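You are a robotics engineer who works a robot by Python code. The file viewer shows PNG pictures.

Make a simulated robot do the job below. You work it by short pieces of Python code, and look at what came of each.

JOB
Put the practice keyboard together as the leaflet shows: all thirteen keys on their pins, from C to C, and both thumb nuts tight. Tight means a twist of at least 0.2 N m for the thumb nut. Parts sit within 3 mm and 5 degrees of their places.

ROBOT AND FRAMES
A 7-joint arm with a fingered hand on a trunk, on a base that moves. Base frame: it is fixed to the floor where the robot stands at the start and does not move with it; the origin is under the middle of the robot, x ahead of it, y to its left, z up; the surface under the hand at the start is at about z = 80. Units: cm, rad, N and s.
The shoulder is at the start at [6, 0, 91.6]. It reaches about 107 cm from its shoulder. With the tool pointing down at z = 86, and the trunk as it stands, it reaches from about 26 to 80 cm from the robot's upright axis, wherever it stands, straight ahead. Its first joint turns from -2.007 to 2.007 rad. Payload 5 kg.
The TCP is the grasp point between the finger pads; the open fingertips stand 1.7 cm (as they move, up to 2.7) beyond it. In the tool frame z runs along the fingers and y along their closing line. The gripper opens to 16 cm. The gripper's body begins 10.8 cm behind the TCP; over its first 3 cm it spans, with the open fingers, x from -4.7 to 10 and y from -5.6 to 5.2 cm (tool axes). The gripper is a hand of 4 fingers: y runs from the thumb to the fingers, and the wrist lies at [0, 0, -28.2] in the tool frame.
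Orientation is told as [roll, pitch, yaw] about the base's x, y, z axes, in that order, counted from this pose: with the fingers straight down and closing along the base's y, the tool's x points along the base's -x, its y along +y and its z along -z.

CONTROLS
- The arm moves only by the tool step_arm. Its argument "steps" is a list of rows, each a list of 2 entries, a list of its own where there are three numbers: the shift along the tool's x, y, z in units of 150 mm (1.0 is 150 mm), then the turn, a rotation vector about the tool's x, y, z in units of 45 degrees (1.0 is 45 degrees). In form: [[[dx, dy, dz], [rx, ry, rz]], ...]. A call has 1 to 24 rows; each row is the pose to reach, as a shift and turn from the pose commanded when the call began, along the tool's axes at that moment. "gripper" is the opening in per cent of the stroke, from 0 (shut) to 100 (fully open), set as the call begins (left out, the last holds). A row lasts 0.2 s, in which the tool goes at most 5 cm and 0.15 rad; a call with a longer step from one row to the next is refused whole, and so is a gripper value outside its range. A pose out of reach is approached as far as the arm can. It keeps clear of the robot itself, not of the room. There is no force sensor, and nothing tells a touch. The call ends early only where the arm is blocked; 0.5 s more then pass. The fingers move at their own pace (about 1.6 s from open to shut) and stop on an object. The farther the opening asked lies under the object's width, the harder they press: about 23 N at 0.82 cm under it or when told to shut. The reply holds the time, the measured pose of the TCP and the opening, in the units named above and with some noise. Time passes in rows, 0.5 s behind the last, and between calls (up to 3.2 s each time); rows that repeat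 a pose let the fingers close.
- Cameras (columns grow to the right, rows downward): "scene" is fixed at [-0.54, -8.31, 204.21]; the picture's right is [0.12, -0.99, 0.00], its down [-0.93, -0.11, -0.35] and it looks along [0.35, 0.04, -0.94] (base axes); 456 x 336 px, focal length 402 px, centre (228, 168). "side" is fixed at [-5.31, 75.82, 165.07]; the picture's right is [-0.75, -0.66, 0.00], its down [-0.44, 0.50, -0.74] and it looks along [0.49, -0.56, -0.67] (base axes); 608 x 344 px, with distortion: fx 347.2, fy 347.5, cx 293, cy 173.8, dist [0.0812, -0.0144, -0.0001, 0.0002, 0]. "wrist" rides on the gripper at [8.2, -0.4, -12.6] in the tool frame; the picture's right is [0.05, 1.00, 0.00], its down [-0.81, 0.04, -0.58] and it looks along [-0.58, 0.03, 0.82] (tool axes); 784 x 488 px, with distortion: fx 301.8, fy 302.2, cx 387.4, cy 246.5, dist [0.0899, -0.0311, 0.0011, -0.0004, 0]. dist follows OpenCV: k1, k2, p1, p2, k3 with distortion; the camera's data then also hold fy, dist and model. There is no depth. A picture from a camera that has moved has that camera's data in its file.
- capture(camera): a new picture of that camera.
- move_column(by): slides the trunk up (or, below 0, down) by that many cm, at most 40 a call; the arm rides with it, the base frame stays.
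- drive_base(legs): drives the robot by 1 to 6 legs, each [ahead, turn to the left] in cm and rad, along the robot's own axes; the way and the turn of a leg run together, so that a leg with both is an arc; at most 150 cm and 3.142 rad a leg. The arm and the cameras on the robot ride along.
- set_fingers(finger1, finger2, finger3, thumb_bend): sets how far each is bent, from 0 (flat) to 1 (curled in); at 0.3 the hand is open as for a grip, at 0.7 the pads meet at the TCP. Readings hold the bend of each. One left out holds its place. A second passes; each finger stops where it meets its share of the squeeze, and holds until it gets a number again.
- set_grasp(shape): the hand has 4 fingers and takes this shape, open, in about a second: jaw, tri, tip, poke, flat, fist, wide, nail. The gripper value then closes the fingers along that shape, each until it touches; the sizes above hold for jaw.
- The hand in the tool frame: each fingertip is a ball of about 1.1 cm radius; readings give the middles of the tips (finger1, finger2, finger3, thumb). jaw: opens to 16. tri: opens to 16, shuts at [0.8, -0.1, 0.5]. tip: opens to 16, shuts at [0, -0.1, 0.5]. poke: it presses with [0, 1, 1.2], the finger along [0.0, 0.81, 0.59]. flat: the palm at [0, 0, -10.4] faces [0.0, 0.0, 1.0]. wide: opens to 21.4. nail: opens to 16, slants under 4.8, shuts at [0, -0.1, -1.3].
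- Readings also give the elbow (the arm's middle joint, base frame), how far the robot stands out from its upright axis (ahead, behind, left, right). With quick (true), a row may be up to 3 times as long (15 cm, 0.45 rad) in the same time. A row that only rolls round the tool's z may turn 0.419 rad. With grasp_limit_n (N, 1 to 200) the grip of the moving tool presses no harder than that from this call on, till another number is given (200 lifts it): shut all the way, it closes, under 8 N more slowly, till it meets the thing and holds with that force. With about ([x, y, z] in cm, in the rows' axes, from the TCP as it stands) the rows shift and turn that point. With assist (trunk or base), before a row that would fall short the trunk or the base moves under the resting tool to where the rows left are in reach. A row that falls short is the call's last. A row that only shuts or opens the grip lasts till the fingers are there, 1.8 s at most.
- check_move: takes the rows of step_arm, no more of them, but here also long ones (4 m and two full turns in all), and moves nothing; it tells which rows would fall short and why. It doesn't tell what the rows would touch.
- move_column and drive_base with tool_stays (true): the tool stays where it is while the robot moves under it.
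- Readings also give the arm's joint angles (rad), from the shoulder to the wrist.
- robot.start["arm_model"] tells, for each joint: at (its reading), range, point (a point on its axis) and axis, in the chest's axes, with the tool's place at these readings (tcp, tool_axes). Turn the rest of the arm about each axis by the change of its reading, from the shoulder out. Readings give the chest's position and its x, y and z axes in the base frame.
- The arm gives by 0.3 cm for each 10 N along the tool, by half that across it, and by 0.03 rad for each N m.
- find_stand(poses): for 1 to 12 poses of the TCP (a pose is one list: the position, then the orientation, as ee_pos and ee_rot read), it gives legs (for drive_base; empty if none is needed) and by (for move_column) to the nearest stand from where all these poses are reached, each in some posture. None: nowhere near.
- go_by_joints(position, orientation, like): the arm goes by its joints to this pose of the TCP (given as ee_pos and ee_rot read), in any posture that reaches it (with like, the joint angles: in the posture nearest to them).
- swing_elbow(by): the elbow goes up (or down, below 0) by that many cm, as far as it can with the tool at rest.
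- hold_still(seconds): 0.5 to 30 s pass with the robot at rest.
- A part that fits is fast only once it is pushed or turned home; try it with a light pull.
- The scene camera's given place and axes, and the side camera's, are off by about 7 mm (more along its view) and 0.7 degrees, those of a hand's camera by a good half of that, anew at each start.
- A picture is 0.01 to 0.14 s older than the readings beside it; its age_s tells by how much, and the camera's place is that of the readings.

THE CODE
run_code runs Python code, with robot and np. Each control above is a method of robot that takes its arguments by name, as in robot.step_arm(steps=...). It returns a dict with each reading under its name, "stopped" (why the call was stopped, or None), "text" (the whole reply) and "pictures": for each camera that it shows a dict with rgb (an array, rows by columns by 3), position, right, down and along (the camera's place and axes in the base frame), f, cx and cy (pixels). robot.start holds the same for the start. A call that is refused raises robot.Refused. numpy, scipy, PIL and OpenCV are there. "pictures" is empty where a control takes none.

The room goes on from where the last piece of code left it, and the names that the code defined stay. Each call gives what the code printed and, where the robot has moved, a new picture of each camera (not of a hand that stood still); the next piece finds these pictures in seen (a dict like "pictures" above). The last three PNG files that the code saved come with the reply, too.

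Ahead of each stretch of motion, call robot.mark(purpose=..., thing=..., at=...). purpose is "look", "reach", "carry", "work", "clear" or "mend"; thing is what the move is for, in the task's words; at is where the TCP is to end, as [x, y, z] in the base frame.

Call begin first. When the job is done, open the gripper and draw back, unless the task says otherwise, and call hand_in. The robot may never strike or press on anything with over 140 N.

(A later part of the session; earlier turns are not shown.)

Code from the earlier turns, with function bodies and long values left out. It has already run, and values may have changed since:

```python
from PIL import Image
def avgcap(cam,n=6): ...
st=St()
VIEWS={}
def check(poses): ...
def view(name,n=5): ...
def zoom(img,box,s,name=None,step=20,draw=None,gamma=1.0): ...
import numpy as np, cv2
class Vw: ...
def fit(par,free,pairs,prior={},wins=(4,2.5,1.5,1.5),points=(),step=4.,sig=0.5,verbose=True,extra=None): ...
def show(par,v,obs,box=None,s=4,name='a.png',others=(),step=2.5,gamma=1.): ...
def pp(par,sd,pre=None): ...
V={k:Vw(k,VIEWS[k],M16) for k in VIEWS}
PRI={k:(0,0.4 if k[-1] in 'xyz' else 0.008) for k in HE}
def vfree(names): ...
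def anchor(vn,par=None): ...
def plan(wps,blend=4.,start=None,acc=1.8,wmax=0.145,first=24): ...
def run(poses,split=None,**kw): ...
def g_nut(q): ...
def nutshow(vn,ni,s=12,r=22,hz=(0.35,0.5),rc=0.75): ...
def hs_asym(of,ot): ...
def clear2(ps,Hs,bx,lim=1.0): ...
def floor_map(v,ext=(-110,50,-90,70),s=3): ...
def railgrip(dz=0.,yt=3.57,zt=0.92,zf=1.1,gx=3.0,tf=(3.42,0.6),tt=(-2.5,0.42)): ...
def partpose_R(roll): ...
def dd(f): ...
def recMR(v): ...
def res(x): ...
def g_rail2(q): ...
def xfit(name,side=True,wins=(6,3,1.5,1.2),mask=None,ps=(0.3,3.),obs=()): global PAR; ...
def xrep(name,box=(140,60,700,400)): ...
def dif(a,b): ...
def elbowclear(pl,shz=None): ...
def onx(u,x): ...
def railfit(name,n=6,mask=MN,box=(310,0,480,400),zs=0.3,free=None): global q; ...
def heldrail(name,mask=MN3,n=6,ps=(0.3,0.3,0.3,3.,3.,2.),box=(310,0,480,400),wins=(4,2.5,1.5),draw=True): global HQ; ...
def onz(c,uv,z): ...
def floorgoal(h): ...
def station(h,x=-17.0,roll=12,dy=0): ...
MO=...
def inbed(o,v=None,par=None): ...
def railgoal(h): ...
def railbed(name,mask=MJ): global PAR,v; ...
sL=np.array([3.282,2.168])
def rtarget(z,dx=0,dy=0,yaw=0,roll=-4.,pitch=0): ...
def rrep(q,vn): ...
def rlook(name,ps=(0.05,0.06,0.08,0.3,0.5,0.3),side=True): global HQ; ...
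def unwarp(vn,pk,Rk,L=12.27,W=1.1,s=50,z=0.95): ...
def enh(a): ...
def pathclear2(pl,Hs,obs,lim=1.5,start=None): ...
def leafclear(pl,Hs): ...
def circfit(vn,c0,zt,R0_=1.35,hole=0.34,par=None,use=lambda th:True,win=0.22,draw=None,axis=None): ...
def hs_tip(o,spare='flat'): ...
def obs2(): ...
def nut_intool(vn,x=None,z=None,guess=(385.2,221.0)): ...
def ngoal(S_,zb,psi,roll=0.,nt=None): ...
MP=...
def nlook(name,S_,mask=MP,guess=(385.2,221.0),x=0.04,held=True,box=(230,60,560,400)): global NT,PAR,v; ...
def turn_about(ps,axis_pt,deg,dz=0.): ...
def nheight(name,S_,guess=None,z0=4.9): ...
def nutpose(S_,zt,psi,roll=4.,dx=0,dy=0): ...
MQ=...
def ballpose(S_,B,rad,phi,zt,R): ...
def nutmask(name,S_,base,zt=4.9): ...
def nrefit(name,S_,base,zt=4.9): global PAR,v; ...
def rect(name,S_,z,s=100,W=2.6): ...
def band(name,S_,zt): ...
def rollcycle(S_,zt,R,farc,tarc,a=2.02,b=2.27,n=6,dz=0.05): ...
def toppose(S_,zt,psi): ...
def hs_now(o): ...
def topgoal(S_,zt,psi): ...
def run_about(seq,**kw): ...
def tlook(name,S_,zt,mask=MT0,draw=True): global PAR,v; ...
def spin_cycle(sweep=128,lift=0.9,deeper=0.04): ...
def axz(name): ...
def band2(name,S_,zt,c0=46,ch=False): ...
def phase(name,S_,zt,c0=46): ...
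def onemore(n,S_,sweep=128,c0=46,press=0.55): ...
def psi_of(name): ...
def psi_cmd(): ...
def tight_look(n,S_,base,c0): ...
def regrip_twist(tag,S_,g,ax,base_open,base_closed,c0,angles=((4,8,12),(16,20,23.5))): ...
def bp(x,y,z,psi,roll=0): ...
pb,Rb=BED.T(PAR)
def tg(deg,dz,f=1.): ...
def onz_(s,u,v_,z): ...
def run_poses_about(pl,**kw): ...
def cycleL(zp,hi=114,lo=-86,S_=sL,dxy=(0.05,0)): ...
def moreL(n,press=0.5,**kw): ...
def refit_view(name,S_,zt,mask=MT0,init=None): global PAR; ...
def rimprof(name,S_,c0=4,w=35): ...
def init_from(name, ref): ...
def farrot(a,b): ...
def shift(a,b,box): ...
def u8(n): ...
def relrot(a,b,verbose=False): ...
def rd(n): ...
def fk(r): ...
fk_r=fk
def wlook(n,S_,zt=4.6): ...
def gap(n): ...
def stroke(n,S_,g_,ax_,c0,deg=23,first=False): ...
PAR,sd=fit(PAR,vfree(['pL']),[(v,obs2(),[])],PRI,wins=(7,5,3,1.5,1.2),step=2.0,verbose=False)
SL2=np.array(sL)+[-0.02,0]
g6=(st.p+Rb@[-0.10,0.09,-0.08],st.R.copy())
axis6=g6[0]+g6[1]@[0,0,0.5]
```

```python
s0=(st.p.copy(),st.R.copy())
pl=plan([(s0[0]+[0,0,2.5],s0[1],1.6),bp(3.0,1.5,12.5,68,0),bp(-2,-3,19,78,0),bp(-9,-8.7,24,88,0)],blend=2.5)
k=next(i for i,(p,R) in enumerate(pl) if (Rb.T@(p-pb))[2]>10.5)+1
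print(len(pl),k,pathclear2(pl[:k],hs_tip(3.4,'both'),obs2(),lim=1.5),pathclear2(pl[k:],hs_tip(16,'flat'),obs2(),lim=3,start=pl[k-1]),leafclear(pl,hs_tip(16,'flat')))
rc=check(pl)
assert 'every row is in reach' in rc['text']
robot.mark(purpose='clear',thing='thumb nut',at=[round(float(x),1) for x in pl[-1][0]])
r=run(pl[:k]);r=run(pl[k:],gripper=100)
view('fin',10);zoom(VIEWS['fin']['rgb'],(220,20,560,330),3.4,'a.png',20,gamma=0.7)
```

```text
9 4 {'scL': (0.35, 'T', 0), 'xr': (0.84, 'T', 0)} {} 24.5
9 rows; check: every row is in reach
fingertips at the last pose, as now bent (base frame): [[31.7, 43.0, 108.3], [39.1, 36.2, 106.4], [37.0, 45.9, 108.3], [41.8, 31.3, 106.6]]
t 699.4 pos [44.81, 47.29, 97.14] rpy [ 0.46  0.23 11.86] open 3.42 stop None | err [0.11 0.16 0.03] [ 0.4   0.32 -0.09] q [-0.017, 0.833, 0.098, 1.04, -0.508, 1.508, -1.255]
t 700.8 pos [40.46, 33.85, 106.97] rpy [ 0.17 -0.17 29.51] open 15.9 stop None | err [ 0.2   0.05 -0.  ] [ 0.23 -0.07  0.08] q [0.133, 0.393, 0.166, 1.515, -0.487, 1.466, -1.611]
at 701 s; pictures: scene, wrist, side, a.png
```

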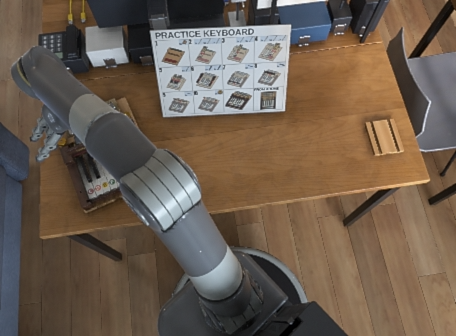

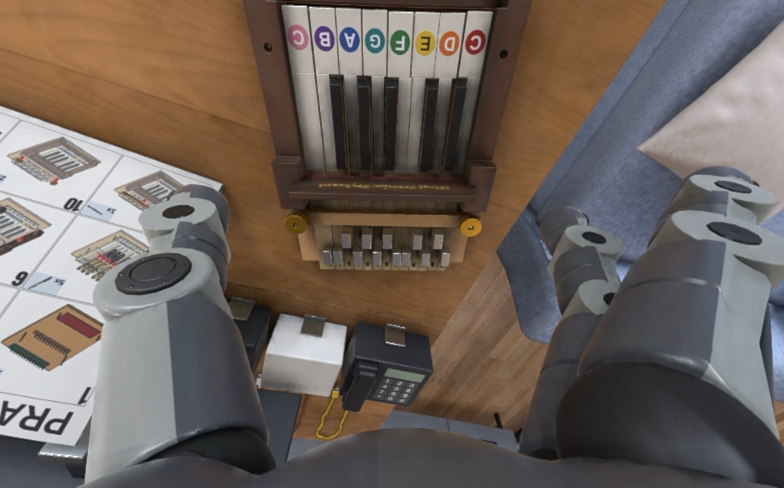

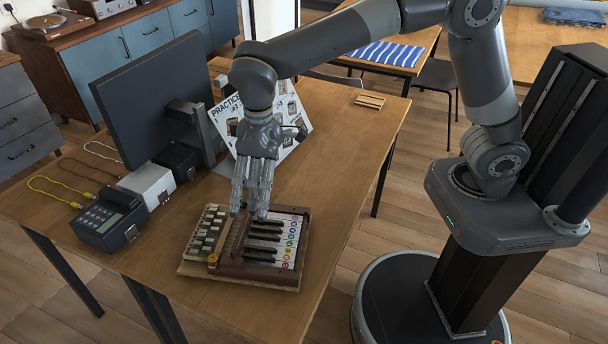

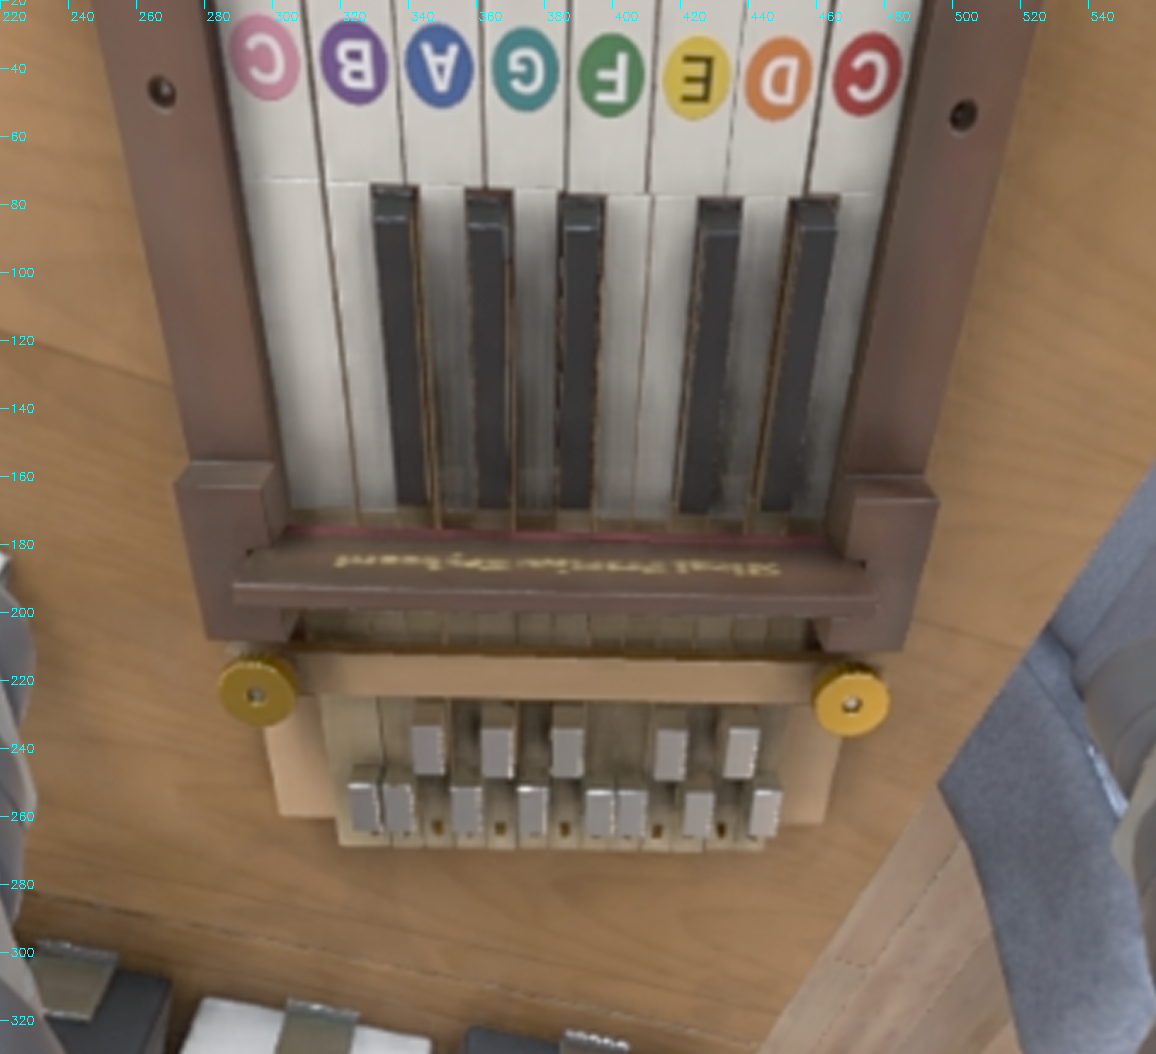

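```python
mk=[[(0,250),(90,300),(140,210),(185,180),(235,200),(240,330),(280,430),(520,425),(545,310),(535,210),(590,200),(630,250),(690,160),(784,170),(784,488),(0,488)]]
print(type(MO),np.shape(MO[0]) if isinstance(MO,list) else np.shape(MO))
V['fin']=v=Vw('fin',VIEWS['fin'],MO)
O=obs2();print([getattr(o,'name',None) for o in O])
PAR,sd=fit(PAR,vfree(['fin']),[(v,O,[])],PRI,wins=(7,5,3,1.5,1.2),step=2.0,verbose=False)
pp(PAR,sd,'fin')
for m,r_ in zip(fit.M,fit.R):
    w=m['ww']>0
    if w.sum(): print([k for k in m] if m is fit.M[0] else '',int(w.sum()),'median px %.2f  p90 %.2f'%(np.median(np.abs(r_[w])),np.percentile(np.abs(r_[w]),90)))
show(PAR,v,O,(225,0,545,290),3.8,'a.png')
s=avgcap('side',10);zoom(s['rgb'],(160,180,330,305),7,'b.png',20,gamma=0.8)
```

```text
<class 'list'> (8, 2)
['bed', 'sC', 'sE', 'sD', 'sF', 'sG', 'sA', 'sB', 'sC2', 'sk2', 'sk3', 'sk1', 'sk4', 'sk5', 'scR', 'scL', 'sslip', 'sboard', 'xr']
fin~x=-0.030(0.018) fin~y=0.022(0.022) fin~z=0.044(0.011) fin~a=0.075(0.052) fin~b=0.060(0.045) fin~c=0.081(0.018)
['o', 'v', 'idx', 't', 'uv', 'tg', 'w', 'ch', 'n', 'f', 'ww'] 97 median px 0.34  p90 0.78
 193 median px 0.49  p90 1.00
 203 median px 0.22  p90 0.64
 196 median px 0.30  p90 1.01
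 290 median px 0.57  p90 1.26
 332 median px 0.51  p90 0.89
 248 median px 0.35  p90 0.74
 212 median px 0.31  p90 0.91
 228 median px 0.31  p90 0.92
 226 median px 0.24  p90 0.86
 329 median px 0.45  p90 1.01
 324 median px 0.55  p90 1.07
 201 median px 0.39  p90 0.95
 184 median px 0.46  p90 1.17
 153 median px 0.73  p90 1.36
 197 median px 0.19  p90 0.47
 103 median px 0.62  p90 0.95
 194 median px 0.53  p90 0.81
 267 median px 0.17  p90 0.78
at 701 s; pictures: a.png, b.png
```

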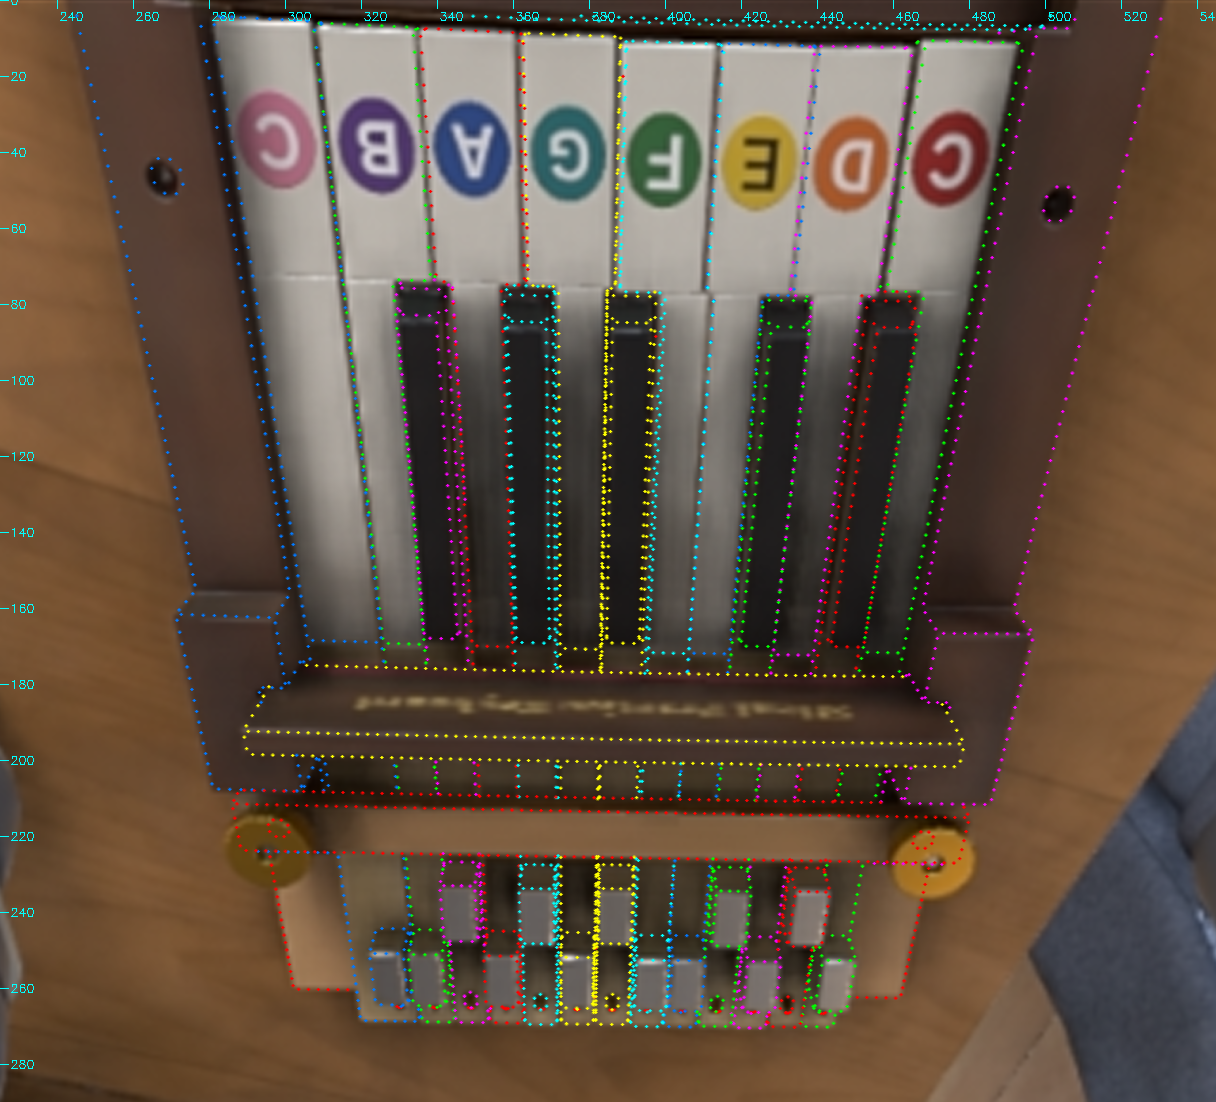

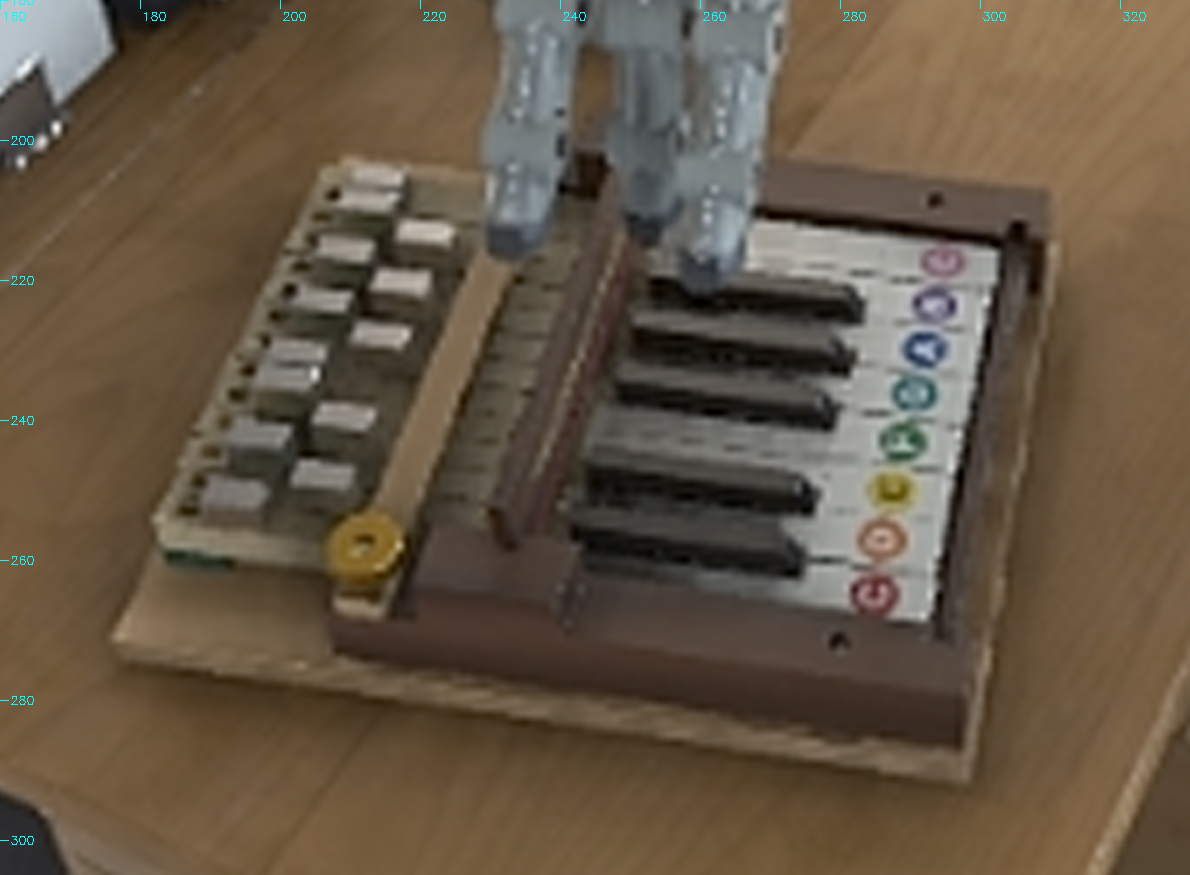

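```python
a=robot.start['pictures']['scene']['rgb'];b=np.clip(avgcap('scene',6)['rgb'],0,255).astype(np.uint8)
c=robot.start['pictures']['side']['rgb'];d=np.clip(s['rgb'],0,255).astype(np.uint8)
Image.fromarray(cv2.resize(np.hstack([a,b]),None,fx=1.7,fy=1.7,interpolation=cv2.INTER_CUBIC)).save('a.png')
Image.fromarray(cv2.resize(np.hstack([c,d]),None,fx=1.3,fy=1.3,interpolation=cv2.INTER_CUBIC)).save('b.png')
```

```text
at 701 s; pictures: a.png, b.png
```

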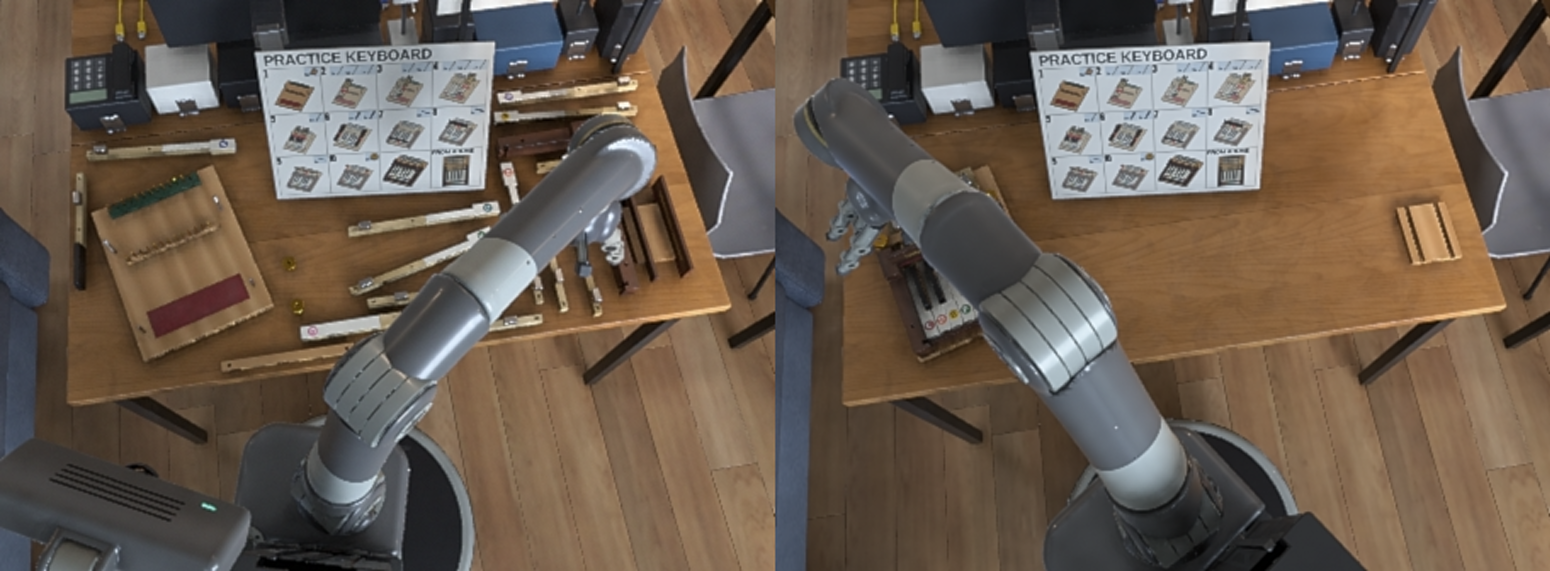

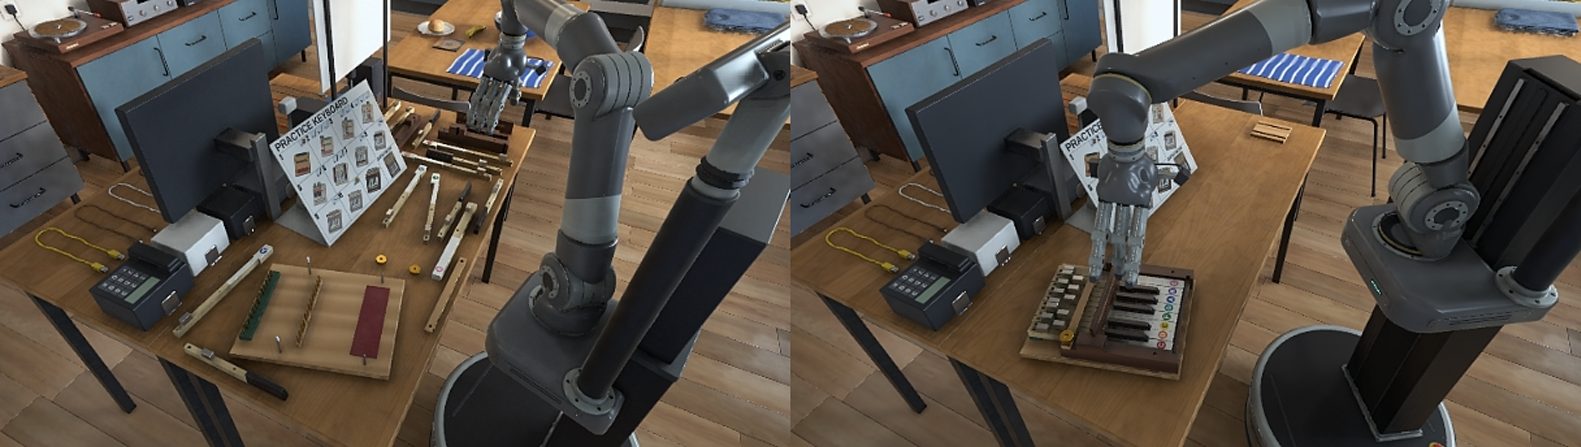

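Request:
hand_in()

```text
Handed in.
```

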